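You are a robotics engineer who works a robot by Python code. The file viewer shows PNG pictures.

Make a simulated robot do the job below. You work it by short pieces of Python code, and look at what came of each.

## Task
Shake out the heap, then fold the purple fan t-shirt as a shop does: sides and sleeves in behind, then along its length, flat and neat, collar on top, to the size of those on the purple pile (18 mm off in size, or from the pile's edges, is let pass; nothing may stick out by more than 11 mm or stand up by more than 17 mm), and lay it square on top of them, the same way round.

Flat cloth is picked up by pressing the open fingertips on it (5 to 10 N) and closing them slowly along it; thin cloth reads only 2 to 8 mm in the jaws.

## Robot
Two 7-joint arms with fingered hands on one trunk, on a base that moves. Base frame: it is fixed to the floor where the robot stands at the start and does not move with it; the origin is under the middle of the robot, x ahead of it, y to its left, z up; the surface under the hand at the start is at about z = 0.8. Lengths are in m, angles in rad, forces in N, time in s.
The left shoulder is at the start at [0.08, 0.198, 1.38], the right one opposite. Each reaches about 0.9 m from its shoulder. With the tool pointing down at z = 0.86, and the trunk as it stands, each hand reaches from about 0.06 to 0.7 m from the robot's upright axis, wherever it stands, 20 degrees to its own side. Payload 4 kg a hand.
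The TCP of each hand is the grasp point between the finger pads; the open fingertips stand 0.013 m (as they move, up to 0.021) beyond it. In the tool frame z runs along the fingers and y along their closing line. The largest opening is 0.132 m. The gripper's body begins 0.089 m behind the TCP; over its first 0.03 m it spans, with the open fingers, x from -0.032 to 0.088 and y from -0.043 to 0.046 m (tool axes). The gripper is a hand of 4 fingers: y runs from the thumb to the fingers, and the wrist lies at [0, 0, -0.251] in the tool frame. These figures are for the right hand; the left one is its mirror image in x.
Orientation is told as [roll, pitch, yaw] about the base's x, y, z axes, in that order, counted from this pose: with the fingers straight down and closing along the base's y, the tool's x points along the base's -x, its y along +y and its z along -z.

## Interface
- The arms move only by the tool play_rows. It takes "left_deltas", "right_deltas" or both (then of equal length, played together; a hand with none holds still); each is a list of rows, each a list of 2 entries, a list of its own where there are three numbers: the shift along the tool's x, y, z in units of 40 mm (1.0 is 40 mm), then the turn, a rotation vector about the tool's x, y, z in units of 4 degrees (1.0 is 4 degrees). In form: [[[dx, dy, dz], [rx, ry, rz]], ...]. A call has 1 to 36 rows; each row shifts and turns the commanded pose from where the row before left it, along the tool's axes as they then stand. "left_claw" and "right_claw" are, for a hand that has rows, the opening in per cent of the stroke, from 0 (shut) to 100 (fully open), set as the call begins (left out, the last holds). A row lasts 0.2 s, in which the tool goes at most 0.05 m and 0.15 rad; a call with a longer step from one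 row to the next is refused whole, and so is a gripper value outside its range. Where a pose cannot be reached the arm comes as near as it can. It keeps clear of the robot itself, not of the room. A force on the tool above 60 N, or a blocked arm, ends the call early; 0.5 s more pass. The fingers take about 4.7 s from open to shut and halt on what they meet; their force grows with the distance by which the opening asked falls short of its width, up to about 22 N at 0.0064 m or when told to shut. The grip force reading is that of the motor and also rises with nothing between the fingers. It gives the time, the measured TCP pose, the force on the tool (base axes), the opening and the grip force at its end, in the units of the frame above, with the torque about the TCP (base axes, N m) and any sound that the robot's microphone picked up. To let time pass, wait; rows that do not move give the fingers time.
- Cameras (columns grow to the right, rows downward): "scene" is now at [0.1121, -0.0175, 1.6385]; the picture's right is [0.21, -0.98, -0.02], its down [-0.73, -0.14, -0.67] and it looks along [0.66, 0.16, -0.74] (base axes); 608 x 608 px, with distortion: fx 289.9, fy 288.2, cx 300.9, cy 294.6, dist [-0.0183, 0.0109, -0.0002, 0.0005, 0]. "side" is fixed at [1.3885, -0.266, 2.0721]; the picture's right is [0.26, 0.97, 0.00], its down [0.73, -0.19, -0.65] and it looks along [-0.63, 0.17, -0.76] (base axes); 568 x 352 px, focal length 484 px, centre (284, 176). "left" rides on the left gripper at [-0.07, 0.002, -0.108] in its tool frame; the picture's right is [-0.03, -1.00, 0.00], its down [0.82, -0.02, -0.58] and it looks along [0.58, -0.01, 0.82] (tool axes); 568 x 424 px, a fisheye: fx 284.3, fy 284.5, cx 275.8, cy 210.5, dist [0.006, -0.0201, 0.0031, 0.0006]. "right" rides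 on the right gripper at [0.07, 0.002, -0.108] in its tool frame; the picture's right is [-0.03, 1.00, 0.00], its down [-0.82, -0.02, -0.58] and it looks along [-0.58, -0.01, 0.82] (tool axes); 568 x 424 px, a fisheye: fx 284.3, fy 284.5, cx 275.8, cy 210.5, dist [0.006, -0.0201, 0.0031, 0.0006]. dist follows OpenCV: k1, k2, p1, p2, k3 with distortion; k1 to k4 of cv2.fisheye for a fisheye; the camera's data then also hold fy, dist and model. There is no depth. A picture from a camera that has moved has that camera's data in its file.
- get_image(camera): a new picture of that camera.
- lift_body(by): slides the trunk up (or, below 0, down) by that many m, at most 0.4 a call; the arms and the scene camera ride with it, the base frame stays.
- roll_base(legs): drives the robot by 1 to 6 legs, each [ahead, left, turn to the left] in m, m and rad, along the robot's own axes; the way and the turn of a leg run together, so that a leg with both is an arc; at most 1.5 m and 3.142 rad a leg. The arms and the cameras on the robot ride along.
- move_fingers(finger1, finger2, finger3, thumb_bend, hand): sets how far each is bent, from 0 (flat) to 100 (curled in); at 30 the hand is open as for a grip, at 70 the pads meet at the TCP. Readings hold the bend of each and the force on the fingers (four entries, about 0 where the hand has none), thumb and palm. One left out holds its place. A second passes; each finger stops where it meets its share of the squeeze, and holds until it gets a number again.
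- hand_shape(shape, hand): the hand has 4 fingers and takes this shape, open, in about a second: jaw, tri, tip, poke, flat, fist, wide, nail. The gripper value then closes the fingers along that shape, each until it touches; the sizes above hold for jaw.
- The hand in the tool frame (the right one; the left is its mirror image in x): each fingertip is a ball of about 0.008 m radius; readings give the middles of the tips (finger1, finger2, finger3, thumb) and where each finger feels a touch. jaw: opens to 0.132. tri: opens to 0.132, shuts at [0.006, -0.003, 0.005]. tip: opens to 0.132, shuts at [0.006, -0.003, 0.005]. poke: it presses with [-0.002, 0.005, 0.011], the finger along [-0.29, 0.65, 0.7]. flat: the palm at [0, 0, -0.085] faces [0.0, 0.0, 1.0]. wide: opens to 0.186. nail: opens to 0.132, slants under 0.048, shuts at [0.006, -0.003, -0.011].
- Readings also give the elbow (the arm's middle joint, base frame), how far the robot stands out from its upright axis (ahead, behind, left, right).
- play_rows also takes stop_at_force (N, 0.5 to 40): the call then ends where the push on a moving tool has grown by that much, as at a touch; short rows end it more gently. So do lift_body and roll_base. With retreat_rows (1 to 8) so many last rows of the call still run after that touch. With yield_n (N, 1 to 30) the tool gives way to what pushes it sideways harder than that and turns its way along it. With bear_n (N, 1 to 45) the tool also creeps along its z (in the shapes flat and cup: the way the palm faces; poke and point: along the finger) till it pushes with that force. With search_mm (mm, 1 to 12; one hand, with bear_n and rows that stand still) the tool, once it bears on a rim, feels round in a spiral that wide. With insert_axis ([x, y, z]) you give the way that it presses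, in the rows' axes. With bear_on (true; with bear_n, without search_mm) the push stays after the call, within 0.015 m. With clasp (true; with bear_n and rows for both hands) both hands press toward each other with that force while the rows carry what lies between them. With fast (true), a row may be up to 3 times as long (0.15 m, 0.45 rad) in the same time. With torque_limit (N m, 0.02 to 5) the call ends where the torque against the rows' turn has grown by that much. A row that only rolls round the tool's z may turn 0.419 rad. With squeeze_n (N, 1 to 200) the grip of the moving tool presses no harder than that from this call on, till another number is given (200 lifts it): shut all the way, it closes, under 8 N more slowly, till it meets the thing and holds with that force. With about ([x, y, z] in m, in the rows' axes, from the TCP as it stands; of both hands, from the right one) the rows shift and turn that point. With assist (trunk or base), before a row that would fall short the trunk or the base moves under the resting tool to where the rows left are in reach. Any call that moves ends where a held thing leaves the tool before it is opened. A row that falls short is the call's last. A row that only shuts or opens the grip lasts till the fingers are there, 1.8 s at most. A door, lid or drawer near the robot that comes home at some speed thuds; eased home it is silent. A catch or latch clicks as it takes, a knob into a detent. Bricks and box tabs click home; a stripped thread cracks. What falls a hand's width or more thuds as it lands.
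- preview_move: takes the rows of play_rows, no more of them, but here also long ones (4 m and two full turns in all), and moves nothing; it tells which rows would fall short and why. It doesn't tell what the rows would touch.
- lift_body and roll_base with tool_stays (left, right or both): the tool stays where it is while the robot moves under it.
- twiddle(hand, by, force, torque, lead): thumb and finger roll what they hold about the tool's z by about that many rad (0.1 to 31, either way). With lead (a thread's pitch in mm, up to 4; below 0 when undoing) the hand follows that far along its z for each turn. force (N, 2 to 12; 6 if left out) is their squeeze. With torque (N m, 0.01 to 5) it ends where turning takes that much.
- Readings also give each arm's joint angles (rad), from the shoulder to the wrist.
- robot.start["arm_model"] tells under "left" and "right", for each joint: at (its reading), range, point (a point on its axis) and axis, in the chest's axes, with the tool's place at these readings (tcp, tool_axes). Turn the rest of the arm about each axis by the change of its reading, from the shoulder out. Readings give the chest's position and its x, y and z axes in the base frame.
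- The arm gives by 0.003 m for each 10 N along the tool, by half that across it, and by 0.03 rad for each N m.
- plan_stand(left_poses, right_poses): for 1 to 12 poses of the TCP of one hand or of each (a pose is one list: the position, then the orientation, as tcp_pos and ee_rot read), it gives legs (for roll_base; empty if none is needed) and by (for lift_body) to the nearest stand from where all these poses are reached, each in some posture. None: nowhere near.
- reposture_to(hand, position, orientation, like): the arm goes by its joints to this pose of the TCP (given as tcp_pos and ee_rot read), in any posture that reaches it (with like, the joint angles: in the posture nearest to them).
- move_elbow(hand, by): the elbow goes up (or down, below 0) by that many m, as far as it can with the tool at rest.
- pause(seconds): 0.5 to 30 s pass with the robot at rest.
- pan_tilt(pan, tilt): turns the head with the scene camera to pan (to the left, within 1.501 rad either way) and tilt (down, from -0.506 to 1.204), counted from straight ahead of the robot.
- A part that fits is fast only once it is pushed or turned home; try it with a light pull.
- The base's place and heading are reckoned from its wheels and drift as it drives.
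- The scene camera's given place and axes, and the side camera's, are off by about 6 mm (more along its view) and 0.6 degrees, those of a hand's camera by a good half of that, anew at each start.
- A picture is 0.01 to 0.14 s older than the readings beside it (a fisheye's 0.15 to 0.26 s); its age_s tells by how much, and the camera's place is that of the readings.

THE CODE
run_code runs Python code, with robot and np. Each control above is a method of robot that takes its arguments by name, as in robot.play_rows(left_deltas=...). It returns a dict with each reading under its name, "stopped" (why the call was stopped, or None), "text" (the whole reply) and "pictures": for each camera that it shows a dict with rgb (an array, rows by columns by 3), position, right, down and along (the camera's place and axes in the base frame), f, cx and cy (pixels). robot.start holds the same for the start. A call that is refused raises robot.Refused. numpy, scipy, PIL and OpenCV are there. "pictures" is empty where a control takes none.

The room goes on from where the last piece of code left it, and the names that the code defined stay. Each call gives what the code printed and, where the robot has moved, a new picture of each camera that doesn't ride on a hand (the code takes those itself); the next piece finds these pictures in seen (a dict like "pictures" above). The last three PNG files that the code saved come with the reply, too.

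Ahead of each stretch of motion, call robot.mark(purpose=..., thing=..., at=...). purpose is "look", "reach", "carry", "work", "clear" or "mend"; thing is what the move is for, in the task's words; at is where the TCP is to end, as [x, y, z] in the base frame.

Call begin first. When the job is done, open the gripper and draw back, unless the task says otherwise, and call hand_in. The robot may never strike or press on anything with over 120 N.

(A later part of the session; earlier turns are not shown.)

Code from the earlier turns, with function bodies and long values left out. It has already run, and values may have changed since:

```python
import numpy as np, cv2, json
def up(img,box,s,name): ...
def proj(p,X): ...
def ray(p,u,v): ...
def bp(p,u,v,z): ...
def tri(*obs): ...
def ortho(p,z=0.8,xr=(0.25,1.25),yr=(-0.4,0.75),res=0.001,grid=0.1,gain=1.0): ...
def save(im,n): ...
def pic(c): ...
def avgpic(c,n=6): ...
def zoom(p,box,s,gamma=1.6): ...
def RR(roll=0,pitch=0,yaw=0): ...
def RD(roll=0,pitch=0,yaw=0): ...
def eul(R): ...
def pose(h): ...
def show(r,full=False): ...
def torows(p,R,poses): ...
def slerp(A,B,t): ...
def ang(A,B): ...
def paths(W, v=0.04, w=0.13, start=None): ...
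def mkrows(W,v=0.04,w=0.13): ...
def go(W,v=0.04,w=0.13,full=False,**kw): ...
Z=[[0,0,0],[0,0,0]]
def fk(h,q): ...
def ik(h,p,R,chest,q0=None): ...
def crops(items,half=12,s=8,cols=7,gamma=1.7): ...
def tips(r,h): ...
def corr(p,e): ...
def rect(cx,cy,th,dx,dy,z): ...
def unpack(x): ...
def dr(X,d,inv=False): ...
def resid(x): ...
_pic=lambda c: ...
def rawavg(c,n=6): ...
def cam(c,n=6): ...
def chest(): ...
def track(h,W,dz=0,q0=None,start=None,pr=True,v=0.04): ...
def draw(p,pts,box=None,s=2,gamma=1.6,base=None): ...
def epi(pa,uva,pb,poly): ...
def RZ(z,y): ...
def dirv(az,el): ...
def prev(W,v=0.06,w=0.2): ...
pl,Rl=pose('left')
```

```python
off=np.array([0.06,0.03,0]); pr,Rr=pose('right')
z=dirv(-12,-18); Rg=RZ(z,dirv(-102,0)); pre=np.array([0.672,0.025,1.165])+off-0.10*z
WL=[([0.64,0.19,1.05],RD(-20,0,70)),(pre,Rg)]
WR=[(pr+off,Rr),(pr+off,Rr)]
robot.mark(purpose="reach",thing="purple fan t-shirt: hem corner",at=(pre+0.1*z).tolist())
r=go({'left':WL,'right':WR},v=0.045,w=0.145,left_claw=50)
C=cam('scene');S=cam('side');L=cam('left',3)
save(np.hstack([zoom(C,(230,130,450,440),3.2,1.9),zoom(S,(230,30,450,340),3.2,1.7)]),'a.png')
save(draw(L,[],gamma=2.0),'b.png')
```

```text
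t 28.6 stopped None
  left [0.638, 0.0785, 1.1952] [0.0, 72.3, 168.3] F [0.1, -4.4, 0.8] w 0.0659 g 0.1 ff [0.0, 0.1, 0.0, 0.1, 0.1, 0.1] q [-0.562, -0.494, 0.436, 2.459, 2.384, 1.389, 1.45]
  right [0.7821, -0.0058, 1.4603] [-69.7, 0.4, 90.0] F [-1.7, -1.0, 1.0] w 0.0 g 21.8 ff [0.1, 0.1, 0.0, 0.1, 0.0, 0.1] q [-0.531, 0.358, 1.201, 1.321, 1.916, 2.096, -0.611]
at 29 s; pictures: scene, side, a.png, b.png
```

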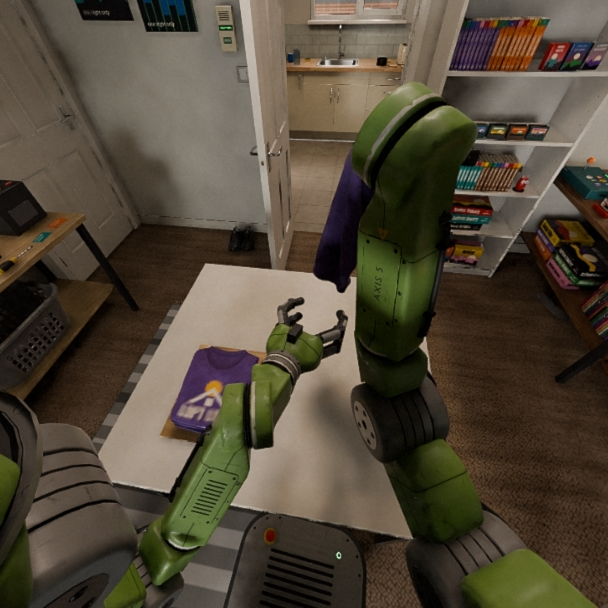

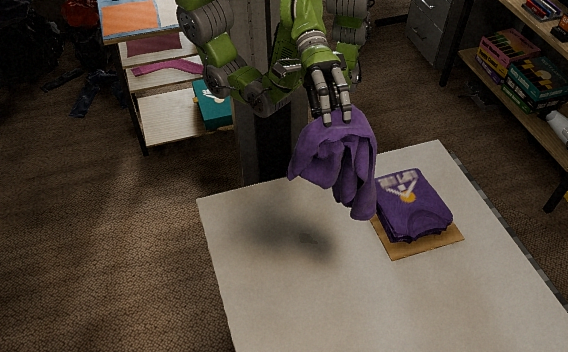

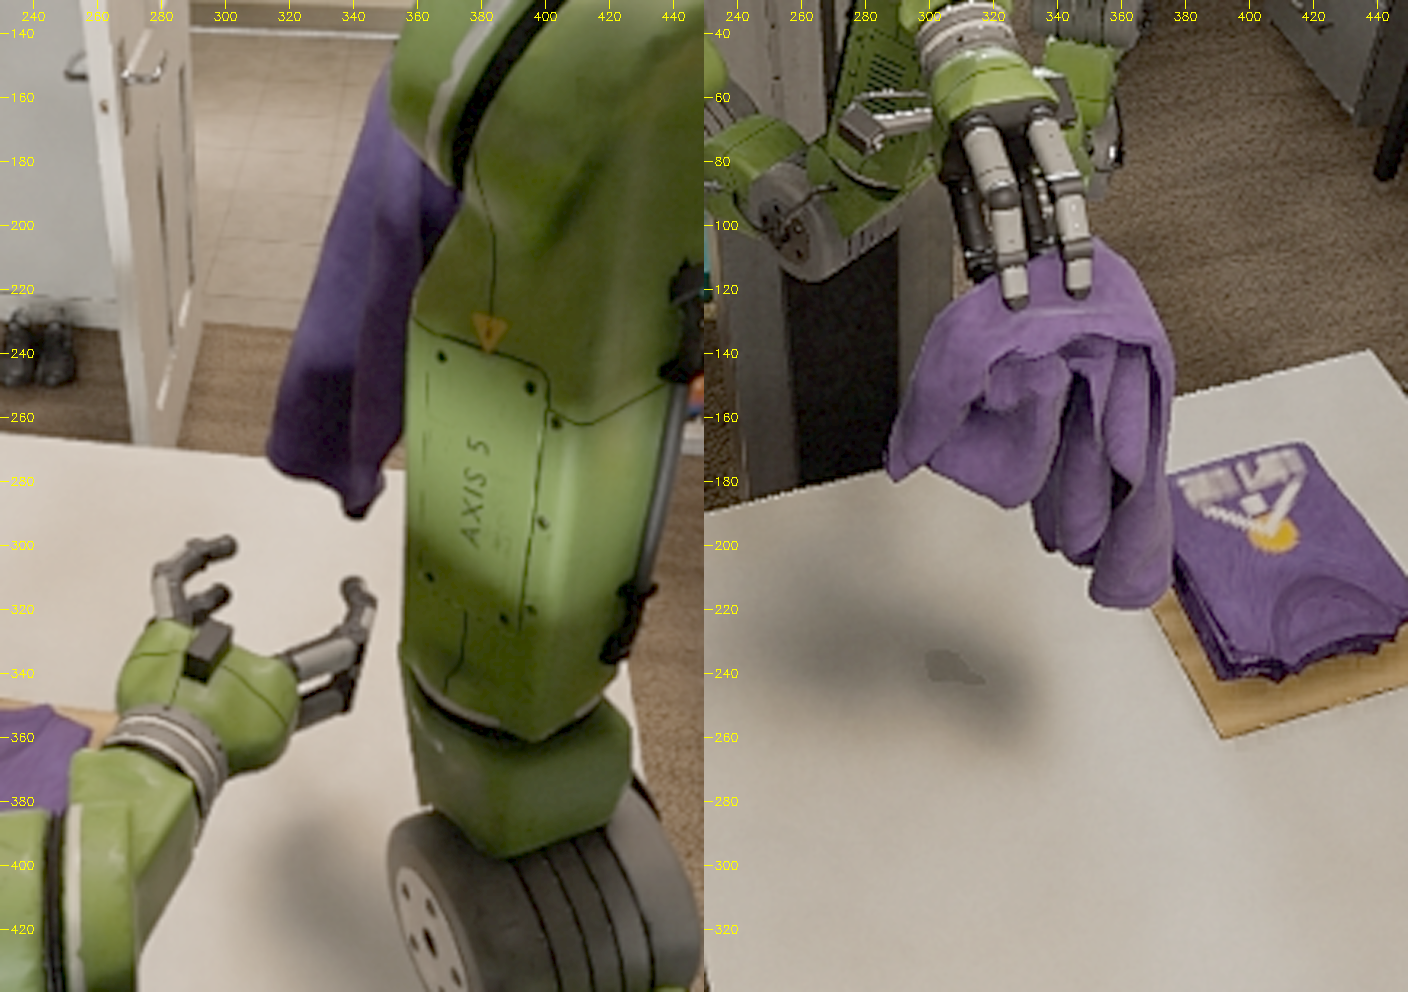

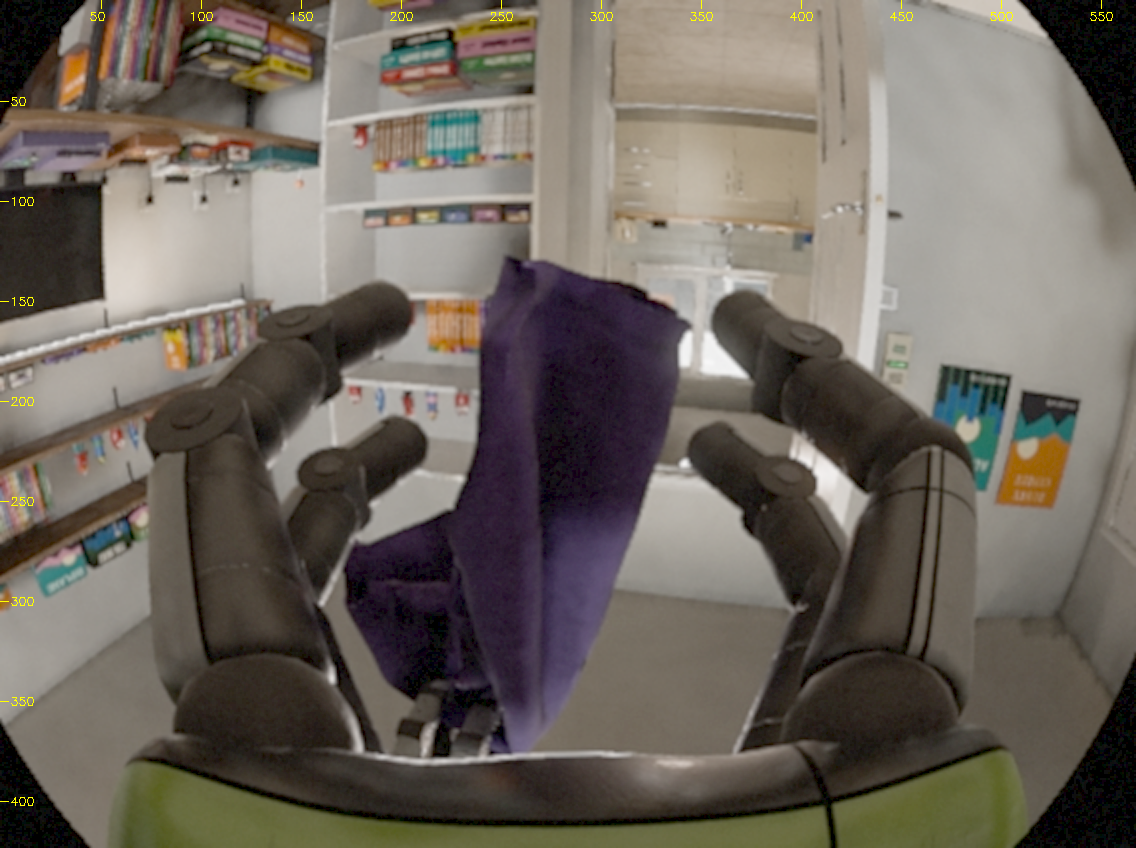

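```python
C=cam('scene',10);S=cam('side',10);L=cam('left',16);H=cam('right',8)
save(zoom(L,(165,110,365,380),4.4,2.6)[::-1,::-1].copy(),'a.png')
save(zoom(L,(225,115,360,290),6,2.6),'b.png')
save(np.hstack([zoom(C,(300,200,370,305),7,2.3),zoom(S,(320,135,390,240),7,1.7),zoom(H,(450,150,555,255),7,2.3)]),'c.png')
```

```text
at 29 s; pictures: a.png, b.png, c.png
```

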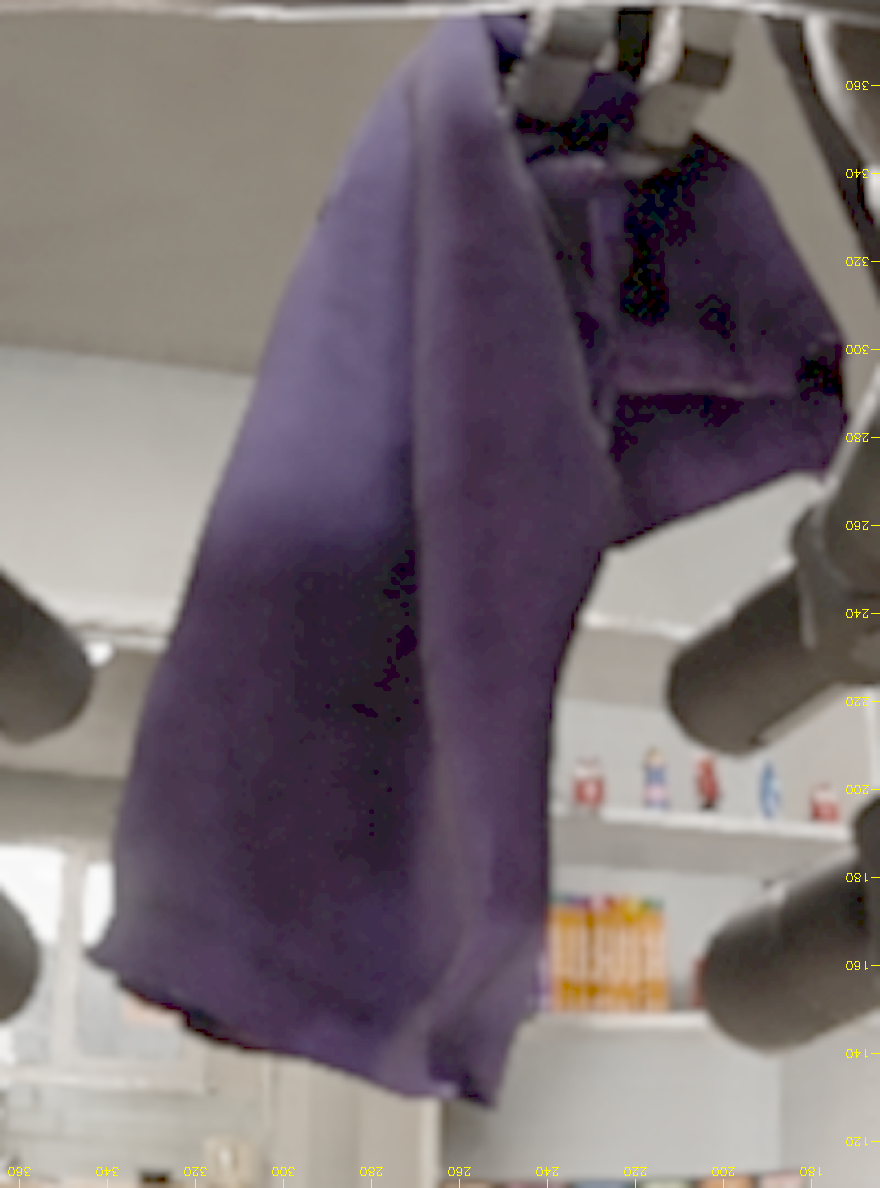

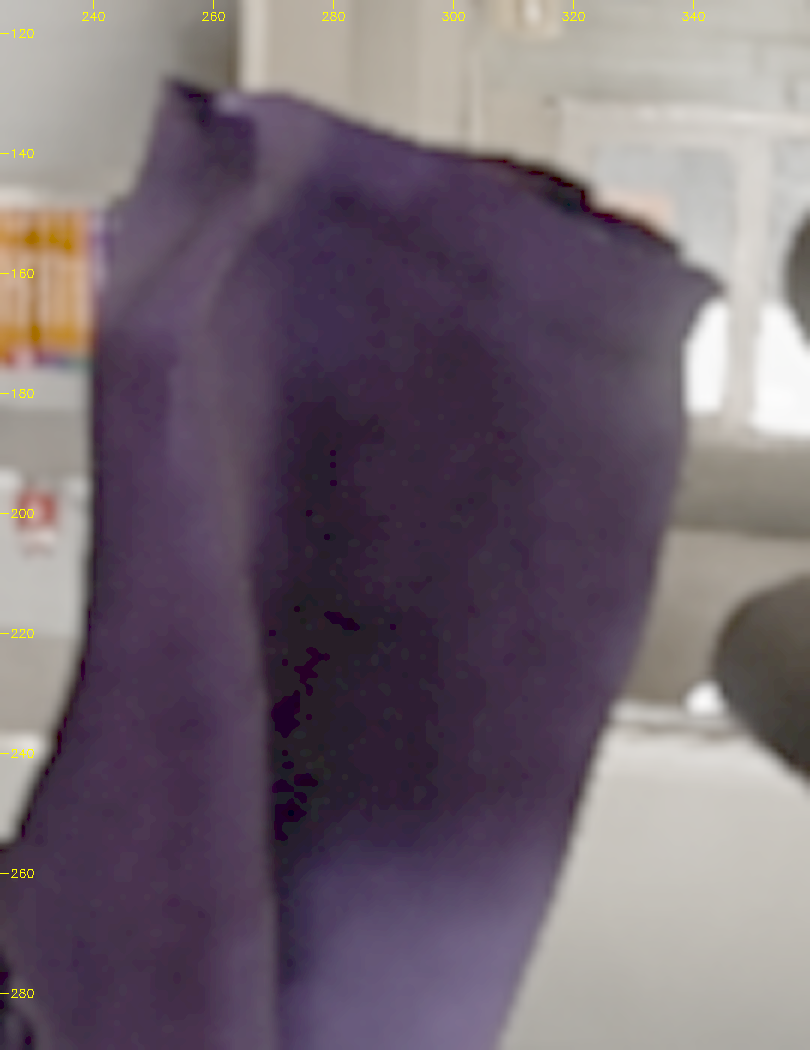

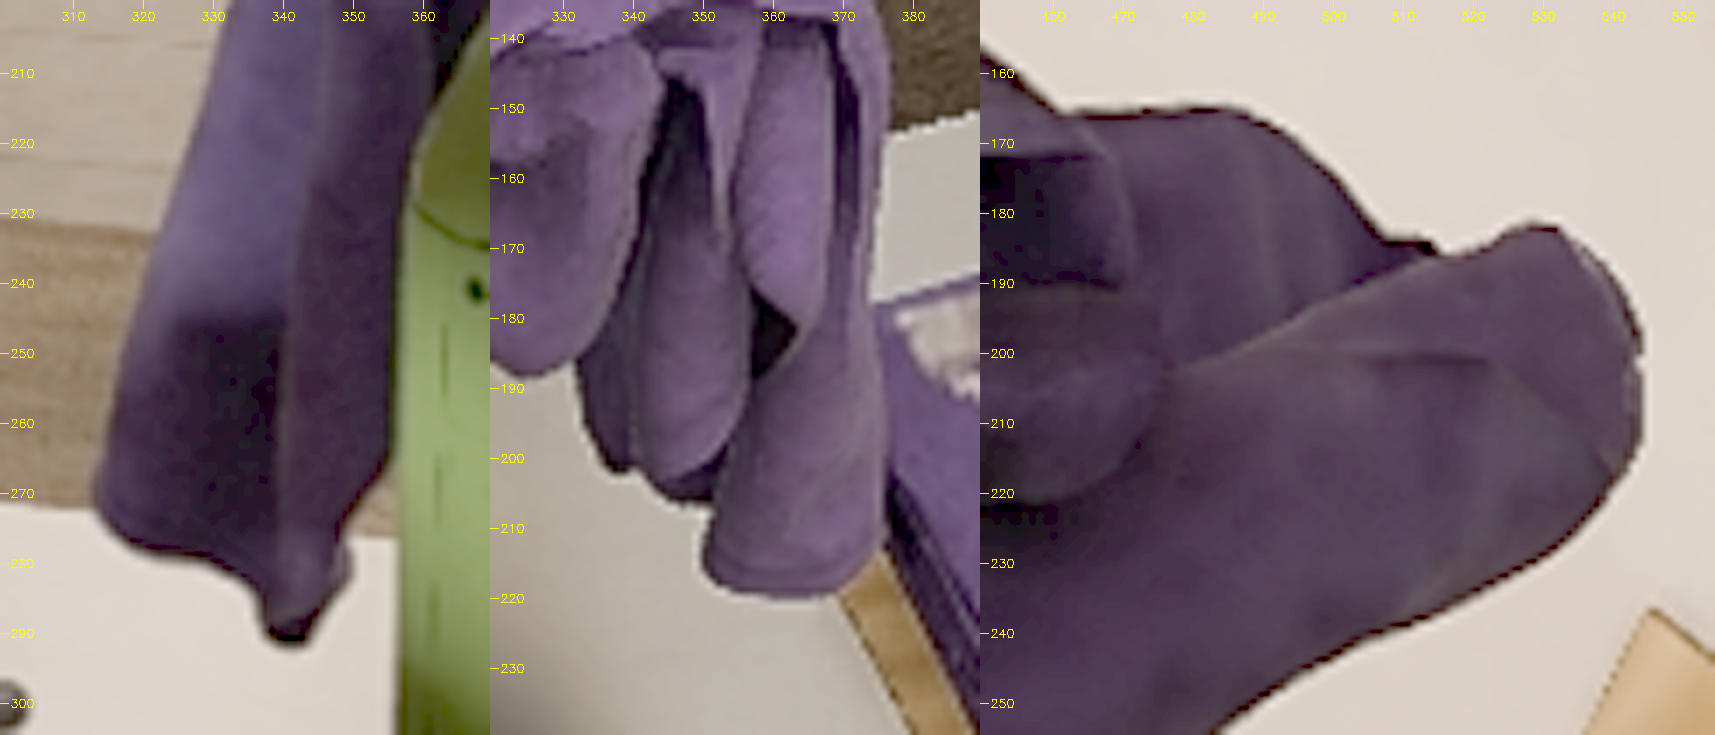

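```python
hp=[(515,186),(528,182),(537,189),(544,203),(542,215),(530,228),(500,242)]
sc=[(313,270),(320,277),(330,279),(336,283),(338,290),(341,291.5),(344,290),(349,281),(348,275),(355,265)]
for uv in[(253,128),(262,131),(272,131),(246,147),(240,165),(290,139),(315,143),(345,162)]:
    e,X,u=epi(L,uv,H,hp); e2,X2,u2=epi(L,uv,C,sc); print(uv,round(e,4),X,u,'|',round(e2,4),X2,u2,proj(S,X2))
for uv in[(528,182),(537,189),(544,203),(542,215),(530,228),(500,242),(523,201)]:
    e,X,u=epi(H,uv,C,sc);print(uv,round(e,4),X,u,proj(L,X))
```

```text
(253, 128) 0.0007 [0.7485 0.0351 1.1655] [537. 189.] | 0.0004 [0.7479 0.0351 1.1653] [344. 290.] [335.6207 198.7905]
(262, 131) 0.0001 [0.7321 0.0466 1.1672] [543.6 205.4] | 0.0001 [0.8099 0.0265 1.1694] [350.8 271. ] [340.9673 219.3925]
(272, 131) 0.0 [0.7738 0.0452 1.1681] [517.6 185.2] | 0.0002 [0.7496 0.0507 1.1675] [337.4 287.9] [342.2024 197.4674]
(246, 147) 0.0004 [0.745  0.03   1.1813] [537. 189.] | 0.001 [0.7332 0.0344 1.1804] [344. 290.] [333.8897 190.1763]
(240, 165) 0.0 [0.7417 0.0255 1.1962] [537. 189.] | 0.0014 [0.7208 0.0339 1.1932] [344. 290.] [332.4857 182.826 ]
(290, 139) 0.0 [0.7318 0.0686 1.1727] [534.8 222.8] | 0.0003 [0.763  0.0635 1.1743] [333. 281.] [349.5452 199.033 ]
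(315, 143) 0.0007 [0.7418 0.0876 1.1757] [521.  232.2] | 0.0003 [0.7667 0.085  1.1769] [324.  277.8] [358.9095 197.7263]
(345, 162) 0.0012 [0.7575 0.111  1.1901] [500. 242.] | 0.0005 [0.7714 0.1122 1.1924] [313. 270.] [371.4612 192.88  ]
(528, 182) 0.0001 [0.7714 0.0452 1.1356] [339.8 290.9] [272.1982  95.5753]
(537, 189) 0.0 [0.7494 0.0367 1.1626] [343.4 290.3] [255.9481 124.9682]
(544, 203) 0.0001 [0.7307 0.0395 1.1794] [341.9  291.05] [252.6381 146.4512]
(542, 215) 0.0 [0.725  0.0486 1.189 ] [337.8 289.3] [261.9163 160.0178]
(530, 228) 0.0002 [0.7274 0.0606 1.2097] [333. 281.] [277.3868 186.9152]
(500, 242) 0.0003 [0.7541 0.1025 1.2016] [315.8 272.8] [332.8006 174.3949]
(523, 201) 0.0002 [0.7575 0.0554 1.1744] [336. 283.] [279.3994 139.0221]
at 29 s; pictures: none, as the robot has not moved
```

```python
Gc=np.array([0.738,0.040,1.187])
robot.mark(purpose="reach",thing="purple fan t-shirt: hem corner",at=Gc.tolist())
r=go({'left':[(Gc-0.05*z,Rg),(Gc,Rg)]},v=0.02,left_claw=36)
save(draw(cam('left',2),[],gamma=2.2),'a.png')
r=show(robot.play_rows(left_deltas=[Z]*2,left_claw=0))
save(draw(cam('left',2),[],gamma=2.2),'b.png')
```

```text
t 30.9 stopped None
  left [0.7378, 0.0388, 1.1875] [0.3, 71.9, 168.0] F [-2.9, -3.9, 0.3] w 0.0484 g 0.0 ff [0.1, 0.1, 0.0, 0.0, 0.0, 0.1] q [-0.487, -0.182, 0.447, 2.117, 2.482, 1.353, 1.412]
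  right [0.7823, -0.0059, 1.4602] [-69.7, 0.4, 90.0] F [-2.4, -0.5, 0.1] w 0.0 g 22.2 ff [0.1, 0.1, 0.0, 0.0, 0.0, 0.1] q [-0.534, 0.358, 1.203, 1.323, 1.913, 2.098, -0.611]
t 35.2 stopped None
  left [0.7372, 0.0389, 1.1872] [0.4, 71.9, 168.1] F [-1.5, -4.3, 0.3] w 0.0 g 21.9 ff [0.0, 0.0, 0.1, 0.2, 0.1, 0.0] q [-0.487, -0.183, 0.447, 2.117, 2.482, 1.351, 1.412]
  right [0.7819, -0.0058, 1.4603] [-69.7, 0.4, 90.0] F [-2.9, -0.3, -0.5] w 0.0 g 21.9 ff [0.0, 0.1, 0.0, 0.0, 0.0, 0.0] q [-0.532, 0.358, 1.203, 1.321, 1.913, 2.098, -0.611]
at 35 s; pictures: scene, side, a.png, b.png
```

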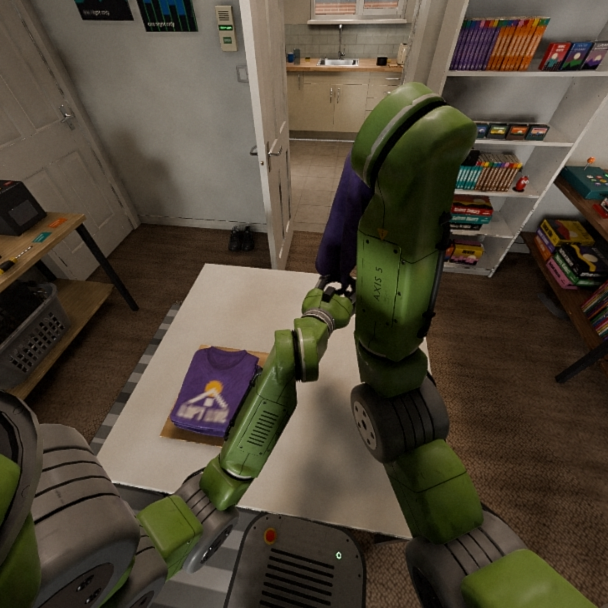

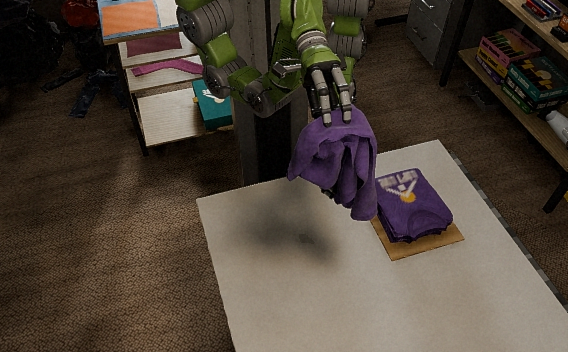

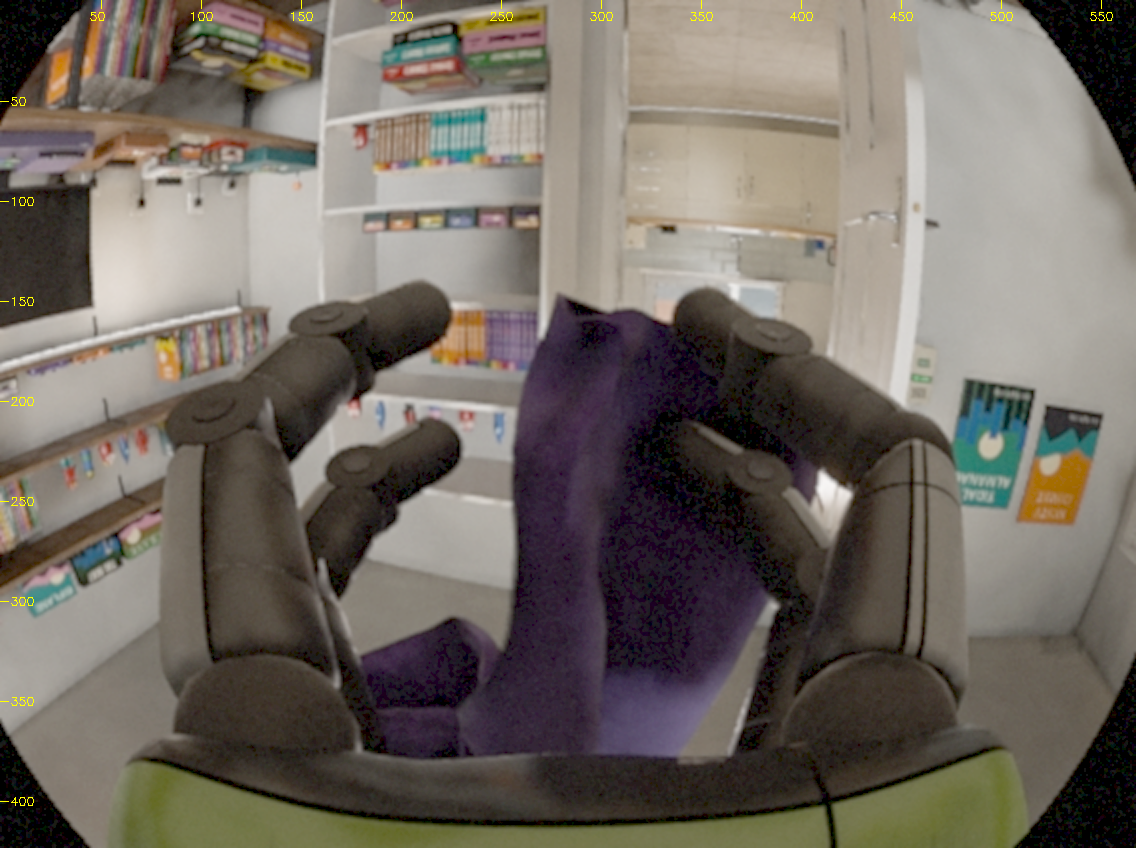

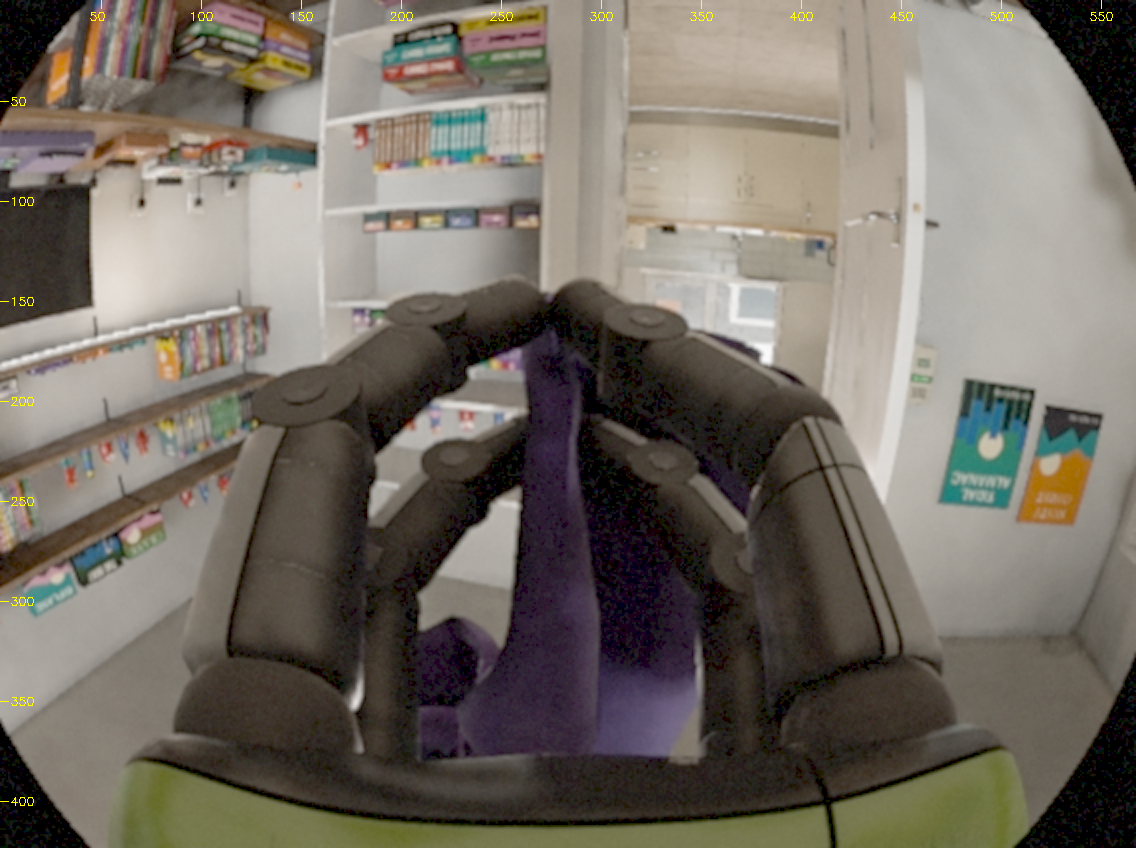

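```python
pr,Rr=pose('right')
WL=[([0.78,0.14,1.30],RD(-70,0,88)),([0.78,0.12,1.47],RD(0,-70,-5))]
WR=[([0.78,-0.08,1.42],Rr),([0.78,-0.125,1.35],Rr)]
track('left',WL); r=prev({'left':WL,'right':WR})
if 'every row' in r['text']:
    robot.mark(purpose="work",thing="purple fan t-shirt: shake out, hang it from the hem corner",at=[0.78,0.12,1.47])
    r=go({'left':WL,'right':WR},v=0.045,w=0.145)
    C=cam('scene',2);S=cam('side',2)
    save(np.hstack([zoom(C,(200,100,460,410),2.8,1.9),zoom(S,(220,30,480,340),2.8,1.7)]),'a.png')
```

```text
[0.78 0.14 1.3 ] [-0.33  0.07  0.69  1.97  2.28  1.85 -0.47] 0.0
   [0.78 0.12 1.47] [-0.36  0.35  1.21  1.41  2.11  2.19 -2.3 ] 0.0
16 rows: ['every row is in reach']
t 40.2 stopped None
  left [0.7801, 0.1198, 1.4705] [0.4, -70.0, -5.6] F [-0.3, 0.3, 0.1] w 0.0 g 21.6 ff [0.0, 0.0, 0.0, 0.1, 0.1, 0.0] q [-0.253, 0.176, 1.45, 1.279, 2.292, 2.077, -2.22]
  right [0.7802, -0.1246, 1.3497] [-69.7, 0.3, 90.0] F [-2.0, 0.5, 0.0] w 0.0 g 21.4 ff [0.1, 0.0, 0.0, 0.0, 0.0, 0.1] q [-0.178, -0.01, 1.052, 1.766, 2.332, 1.943, -0.599]
at 41 s; pictures: scene, side, a.png
```

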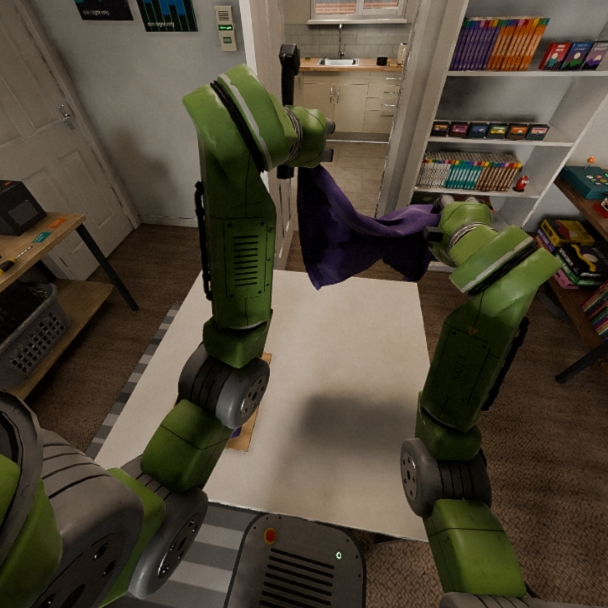

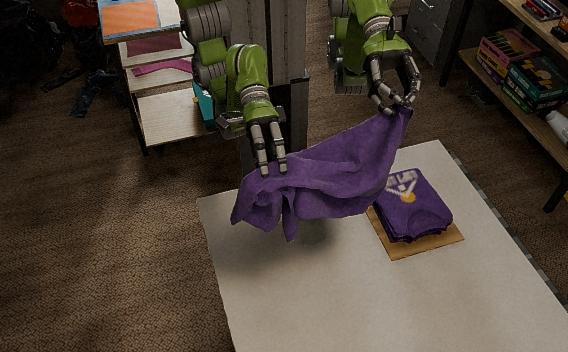

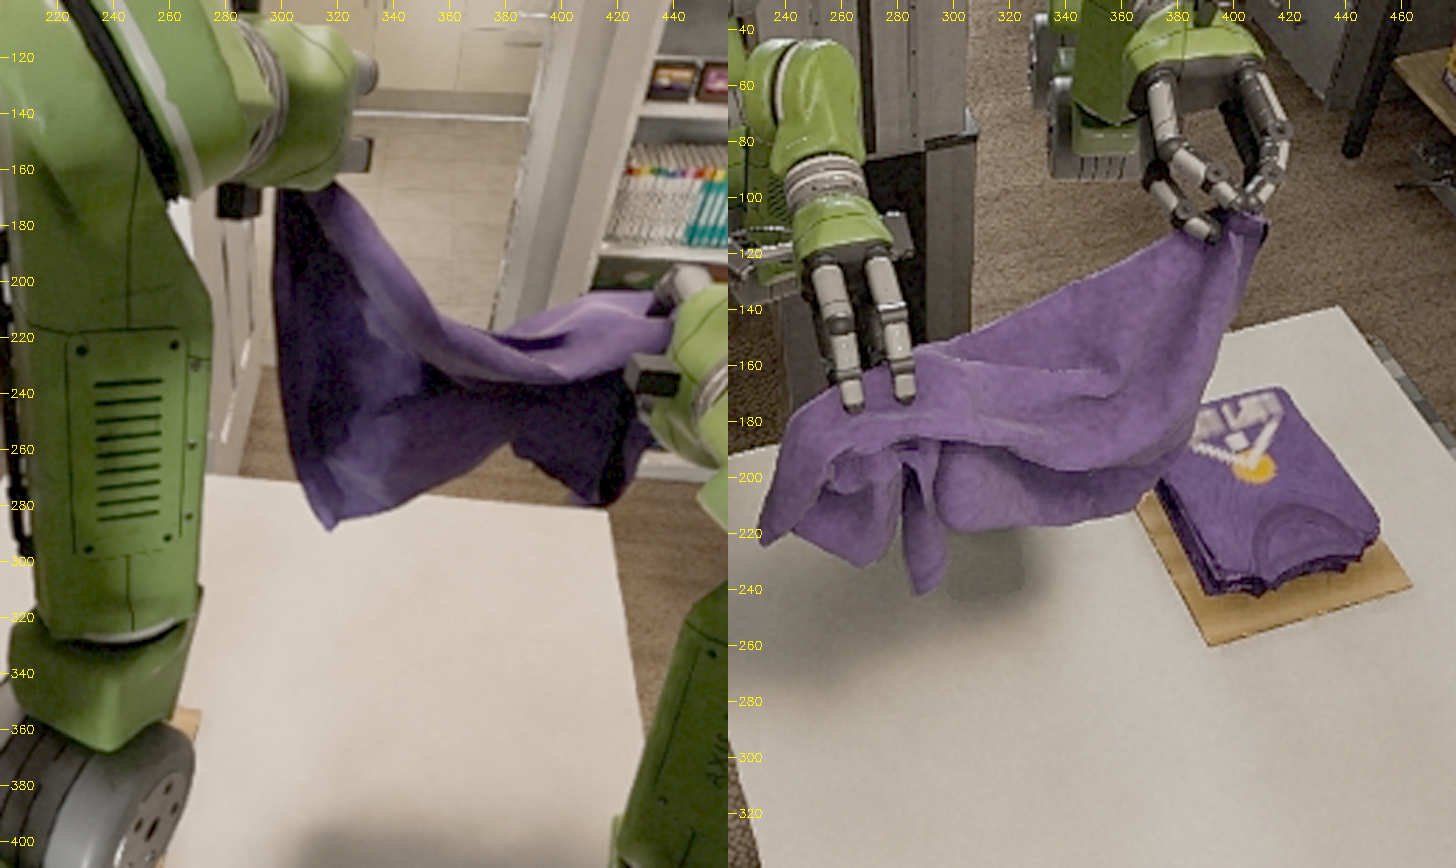

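```python
robot.mark(purpose="clear",thing="purple fan t-shirt: let the bunched end drop",at=[0.66,-0.12,1.22])
r=go({'right':[([0.77,-0.07,1.25],RD(-45,0,90))]},v=0.04)
r=show(robot.play_rows(right_deltas=[Z]*1,right_claw=55))
r=go({'right':[([0.66,-0.11,1.24],RD(-45,0,90))]},v=0.04)
C=cam('scene',2);S=cam('side',2)
save(np.hstack([zoom(C,(200,130,460,440),2.8,1.9),zoom(S,(220,30,480,340),2.8,1.7)]),'a.png')
save(draw(cam('right',2),[],gamma=2.0),'b.png')
```

```text
t 42.8 stopped None
  left [0.7806, 0.12, 1.4701] [0.1, -70.0, -5.3] F [0.8, 0.4, 0.6] w 0.0 g 21.9 ff [0.1, 0.1, 0.0, 0.1, 0.0, 0.1] q [-0.253, 0.176, 1.45, 1.281, 2.292, 2.075, -2.217]
  right [0.7703, -0.0696, 1.2508] [-45.3, 0.1, 90.1] F [-2.7, -1.7, -1.3] w 0.0 g 21.6 ff [0.0, 0.0, 0.1, 0.1, 0.0, 0.0] q [-0.304, -0.007, 1.178, 1.436, 2.049, 2.32, -0.716]
t 44.0 stopped None
  left [0.7802, 0.1199, 1.4696] [0.2, -70.0, -5.3] F [0.2, 0.9, 1.5] w 0.0 g 22.0 ff [0.0, 0.1, 0.0, 0.0, 0.1, 0.0] q [-0.253, 0.175, 1.449, 1.283, 2.293, 2.075, -2.217]
  right [0.7699, -0.0691, 1.2505] [-45.3, 0.0, 90.1] F [-2.8, -0.6, -0.5] w 0.0729 g 0.0 ff [0.1, 0.0, 0.1, 0.0, 0.0, 0.0] q [-0.305, -0.007, 1.176, 1.436, 2.051, 2.318, -0.714]
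t 45.2 stopped None
  left [0.7793, 0.1198, 1.47] [0.2, -70.0, -5.3] F [-0.7, 1.2, 0.9] w 0.0 g 21.9 ff [0.0, 0.0, 0.0, 0.0, 0.0, 0.1] q [-0.25, 0.176, 1.447, 1.281, 2.297, 2.073, -2.215]
  right [0.6601, -0.1105, 1.2408] [-45.1, -0.1, 90.2] F [-2.8, -0.8, 0.6] w 0.0727 g 0.1 ff [0.0, 0.0, 0.0, 0.0, 0.0, 0.1] q [-0.276, -0.48, 1.379, 1.801, 1.944, 2.491, -0.874]
at 48 s; pictures: scene, side, a.png, b.png
```

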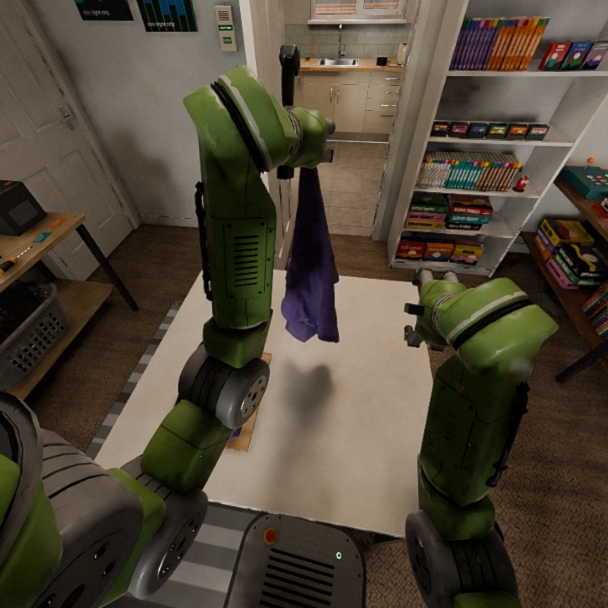

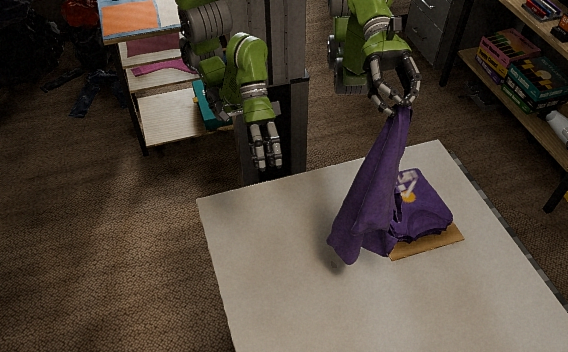

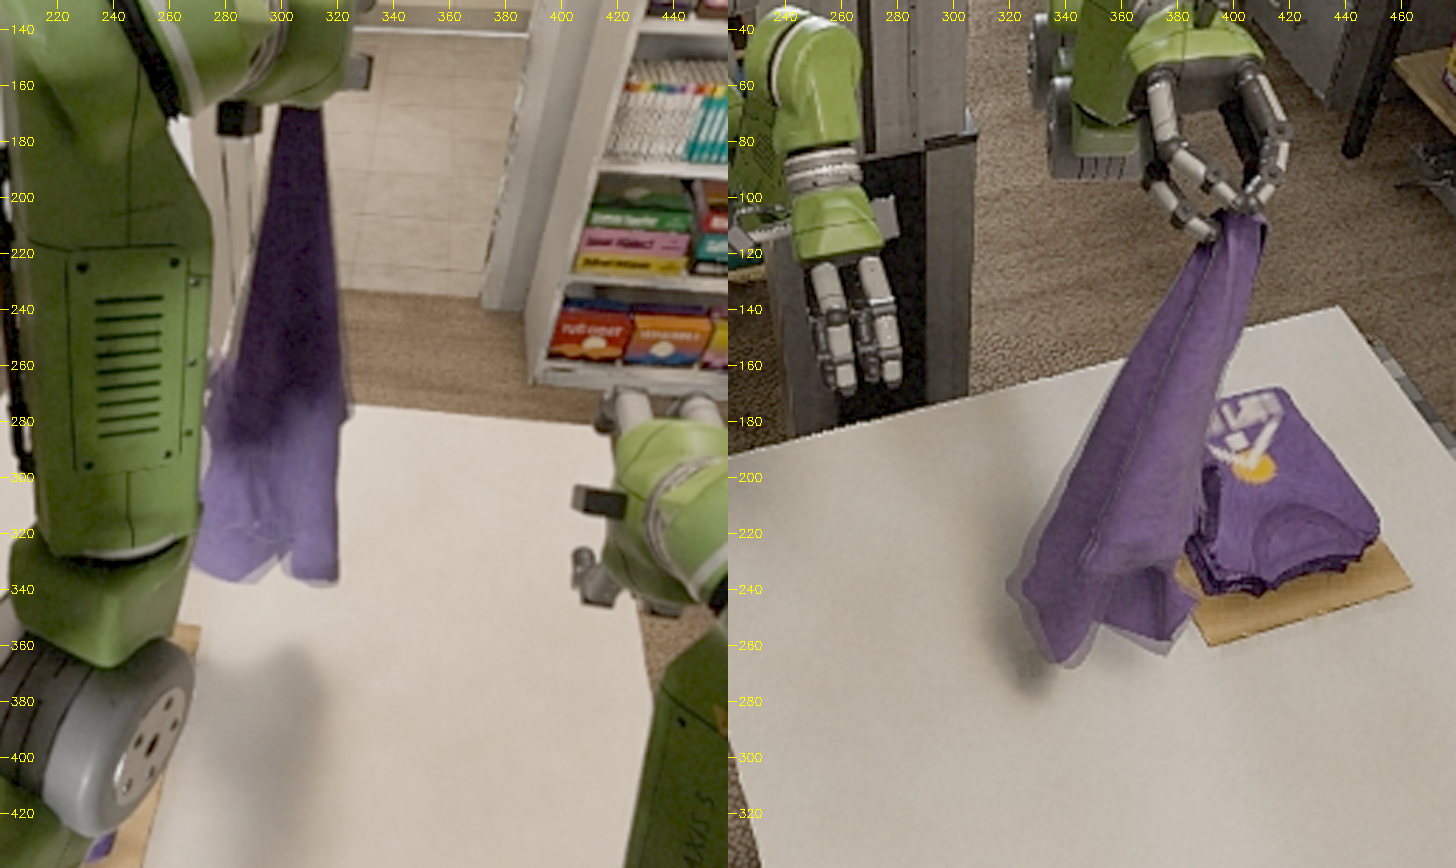

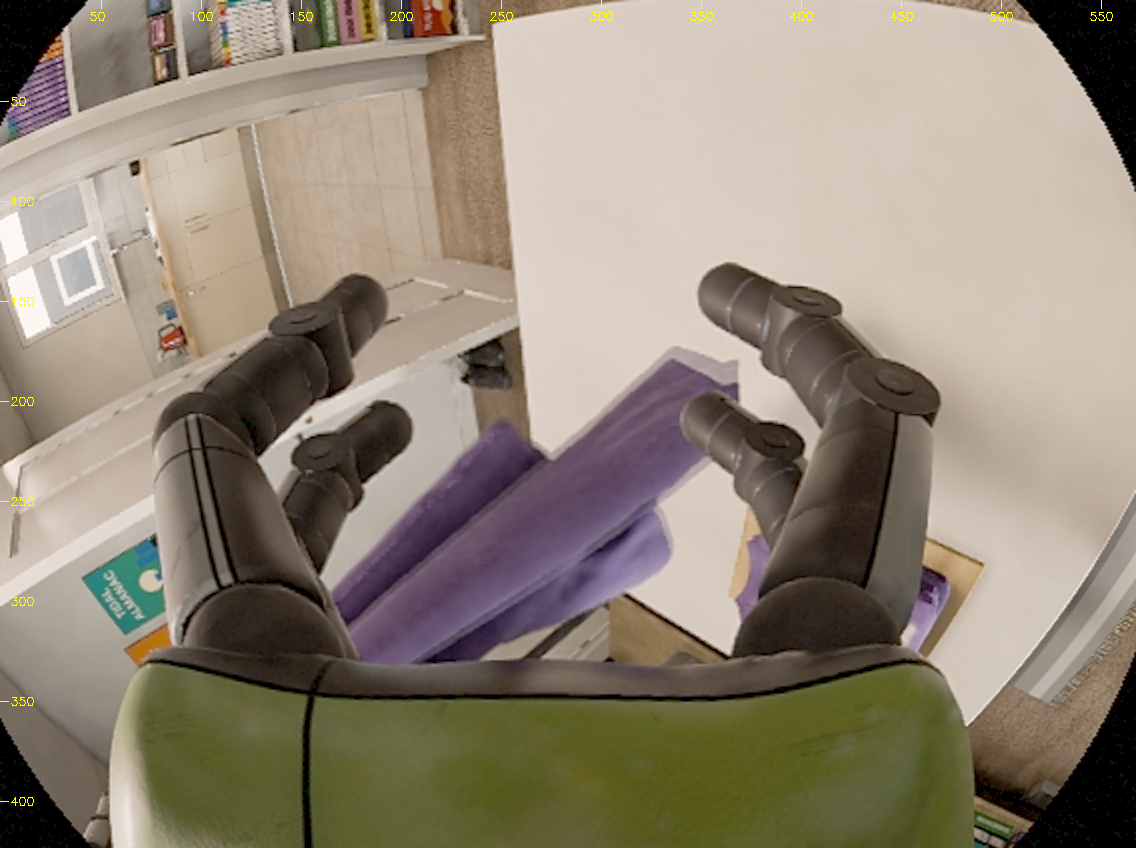

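```python
r=show(robot.pause(seconds=1.5))
C=cam('scene',1);S=cam('side',1);H=cam('right',1)
C2=cam('scene',1); print(np.abs(C2['rgb'][200:350,270:350].astype(int)-C['rgb'][200:350,270:350]).mean())
save(np.hstack([zoom(C,(260,150,370,360),4.6,2.1),zoom(S,(310,80,430,290),4.6,1.8)]),'a.png')
save(zoom(H,(140,140,420,340),4,1.8),'b.png')
```

```text
t 53.0 stopped None
  left [0.7801, 0.1198, 1.4697] [0.2, -70.0, -5.3] F [-0.5, 0.3, 0.5] w 0.0 g 21.9 ff [0.0, 0.1, 0.0, 0.0, 0.0, 0.0] q [-0.251, 0.175, 1.447, 1.283, 2.295, 2.073, -2.215]
  right [0.6602, -0.1107, 1.2407] [-44.9, 0.0, 90.2] F [-2.7, -2.0, 1.2] w 0.0727 g 0.0 ff [0.0, 0.0, 0.1, 0.0, 0.0, 0.0] q [-0.276, -0.485, 1.388, 1.796, 1.937, 2.496, -0.88]
4.466722222222222
at 54 s; pictures: scene, side, a.png, b.png
```

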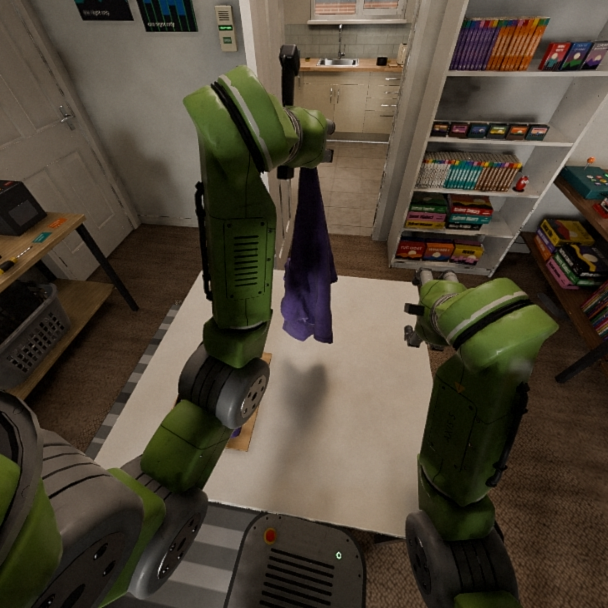

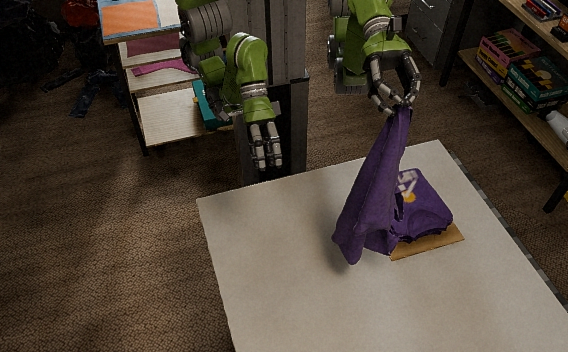

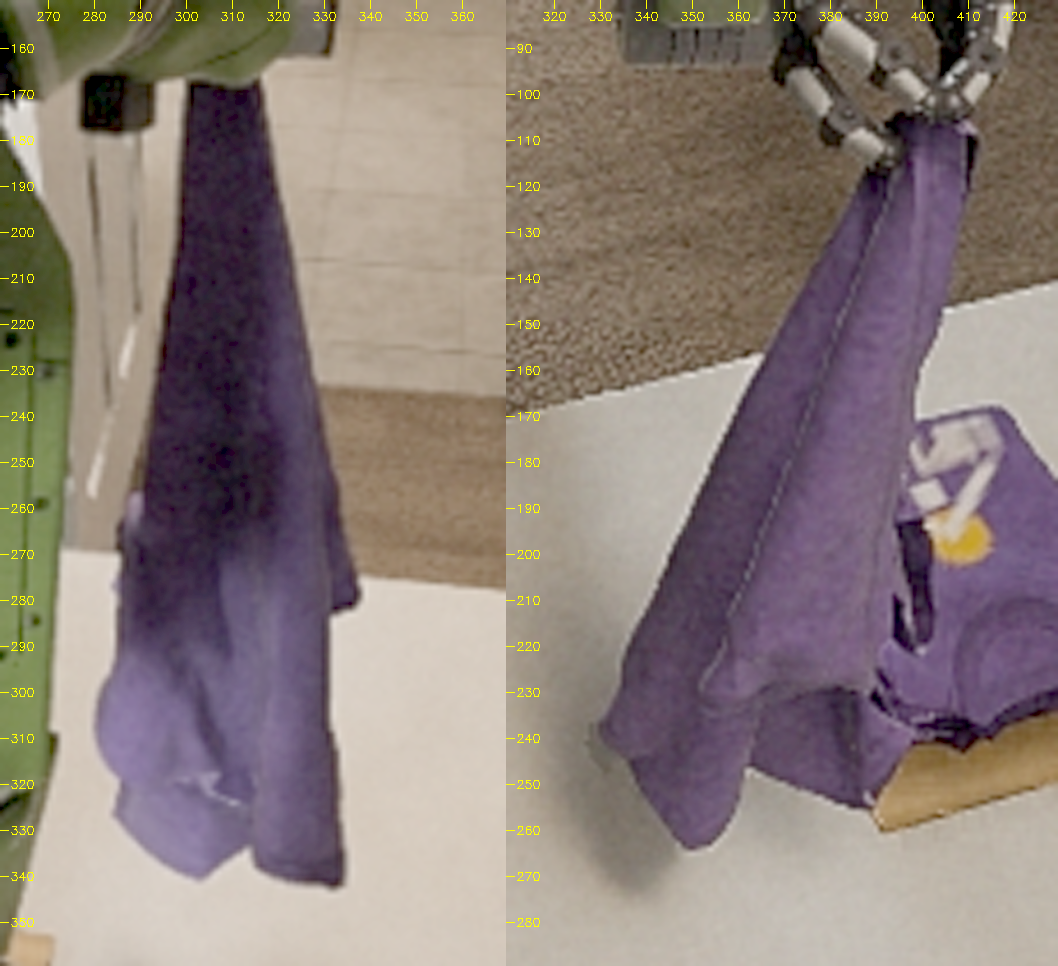

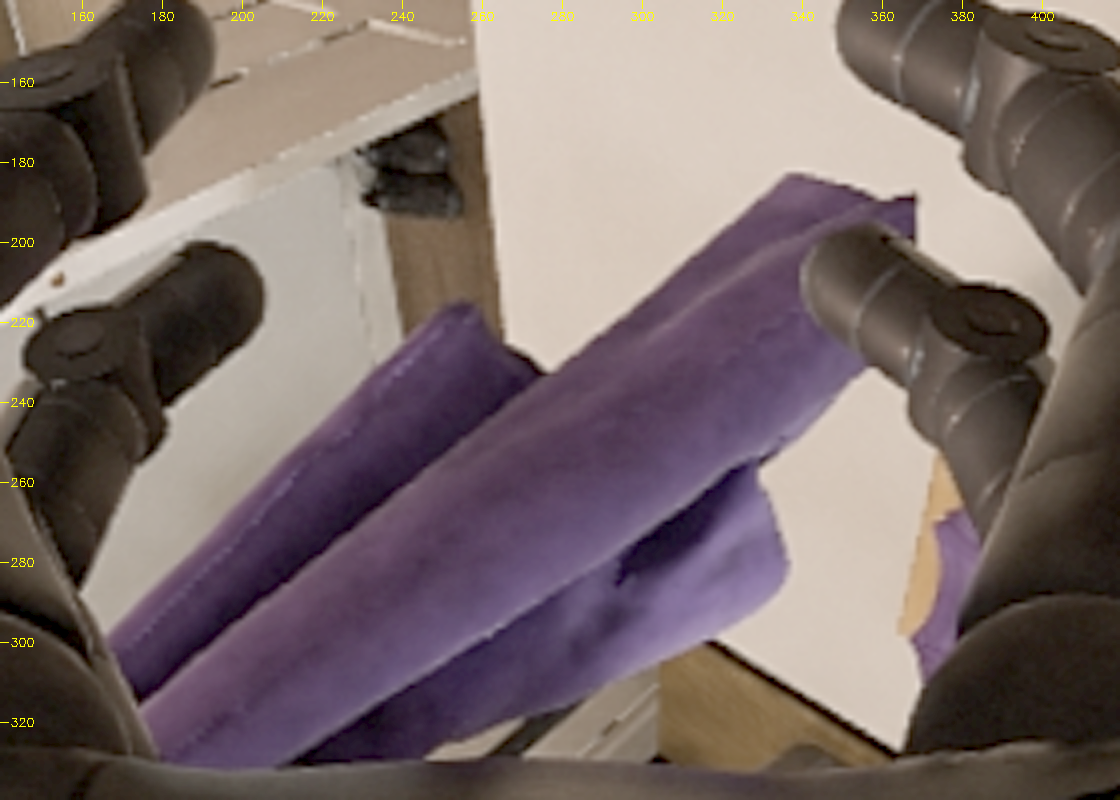

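```python
C=cam('scene',8);S=cam('side',8);H=cam('right',6);L=cam('left',6)
save(np.hstack([zoom(C,(270,200,350,350),7,2.1),zoom(S,(325,120,425,270),7,1.8)]),'a.png')
save(zoom(H,(140,140,420,340),4,1.8),'b.png')
save(zoom(L,(150,0,420,260),4,1.9),'c.png')
```

```text
at 63 s; pictures: a.png, b.png, c.png
```

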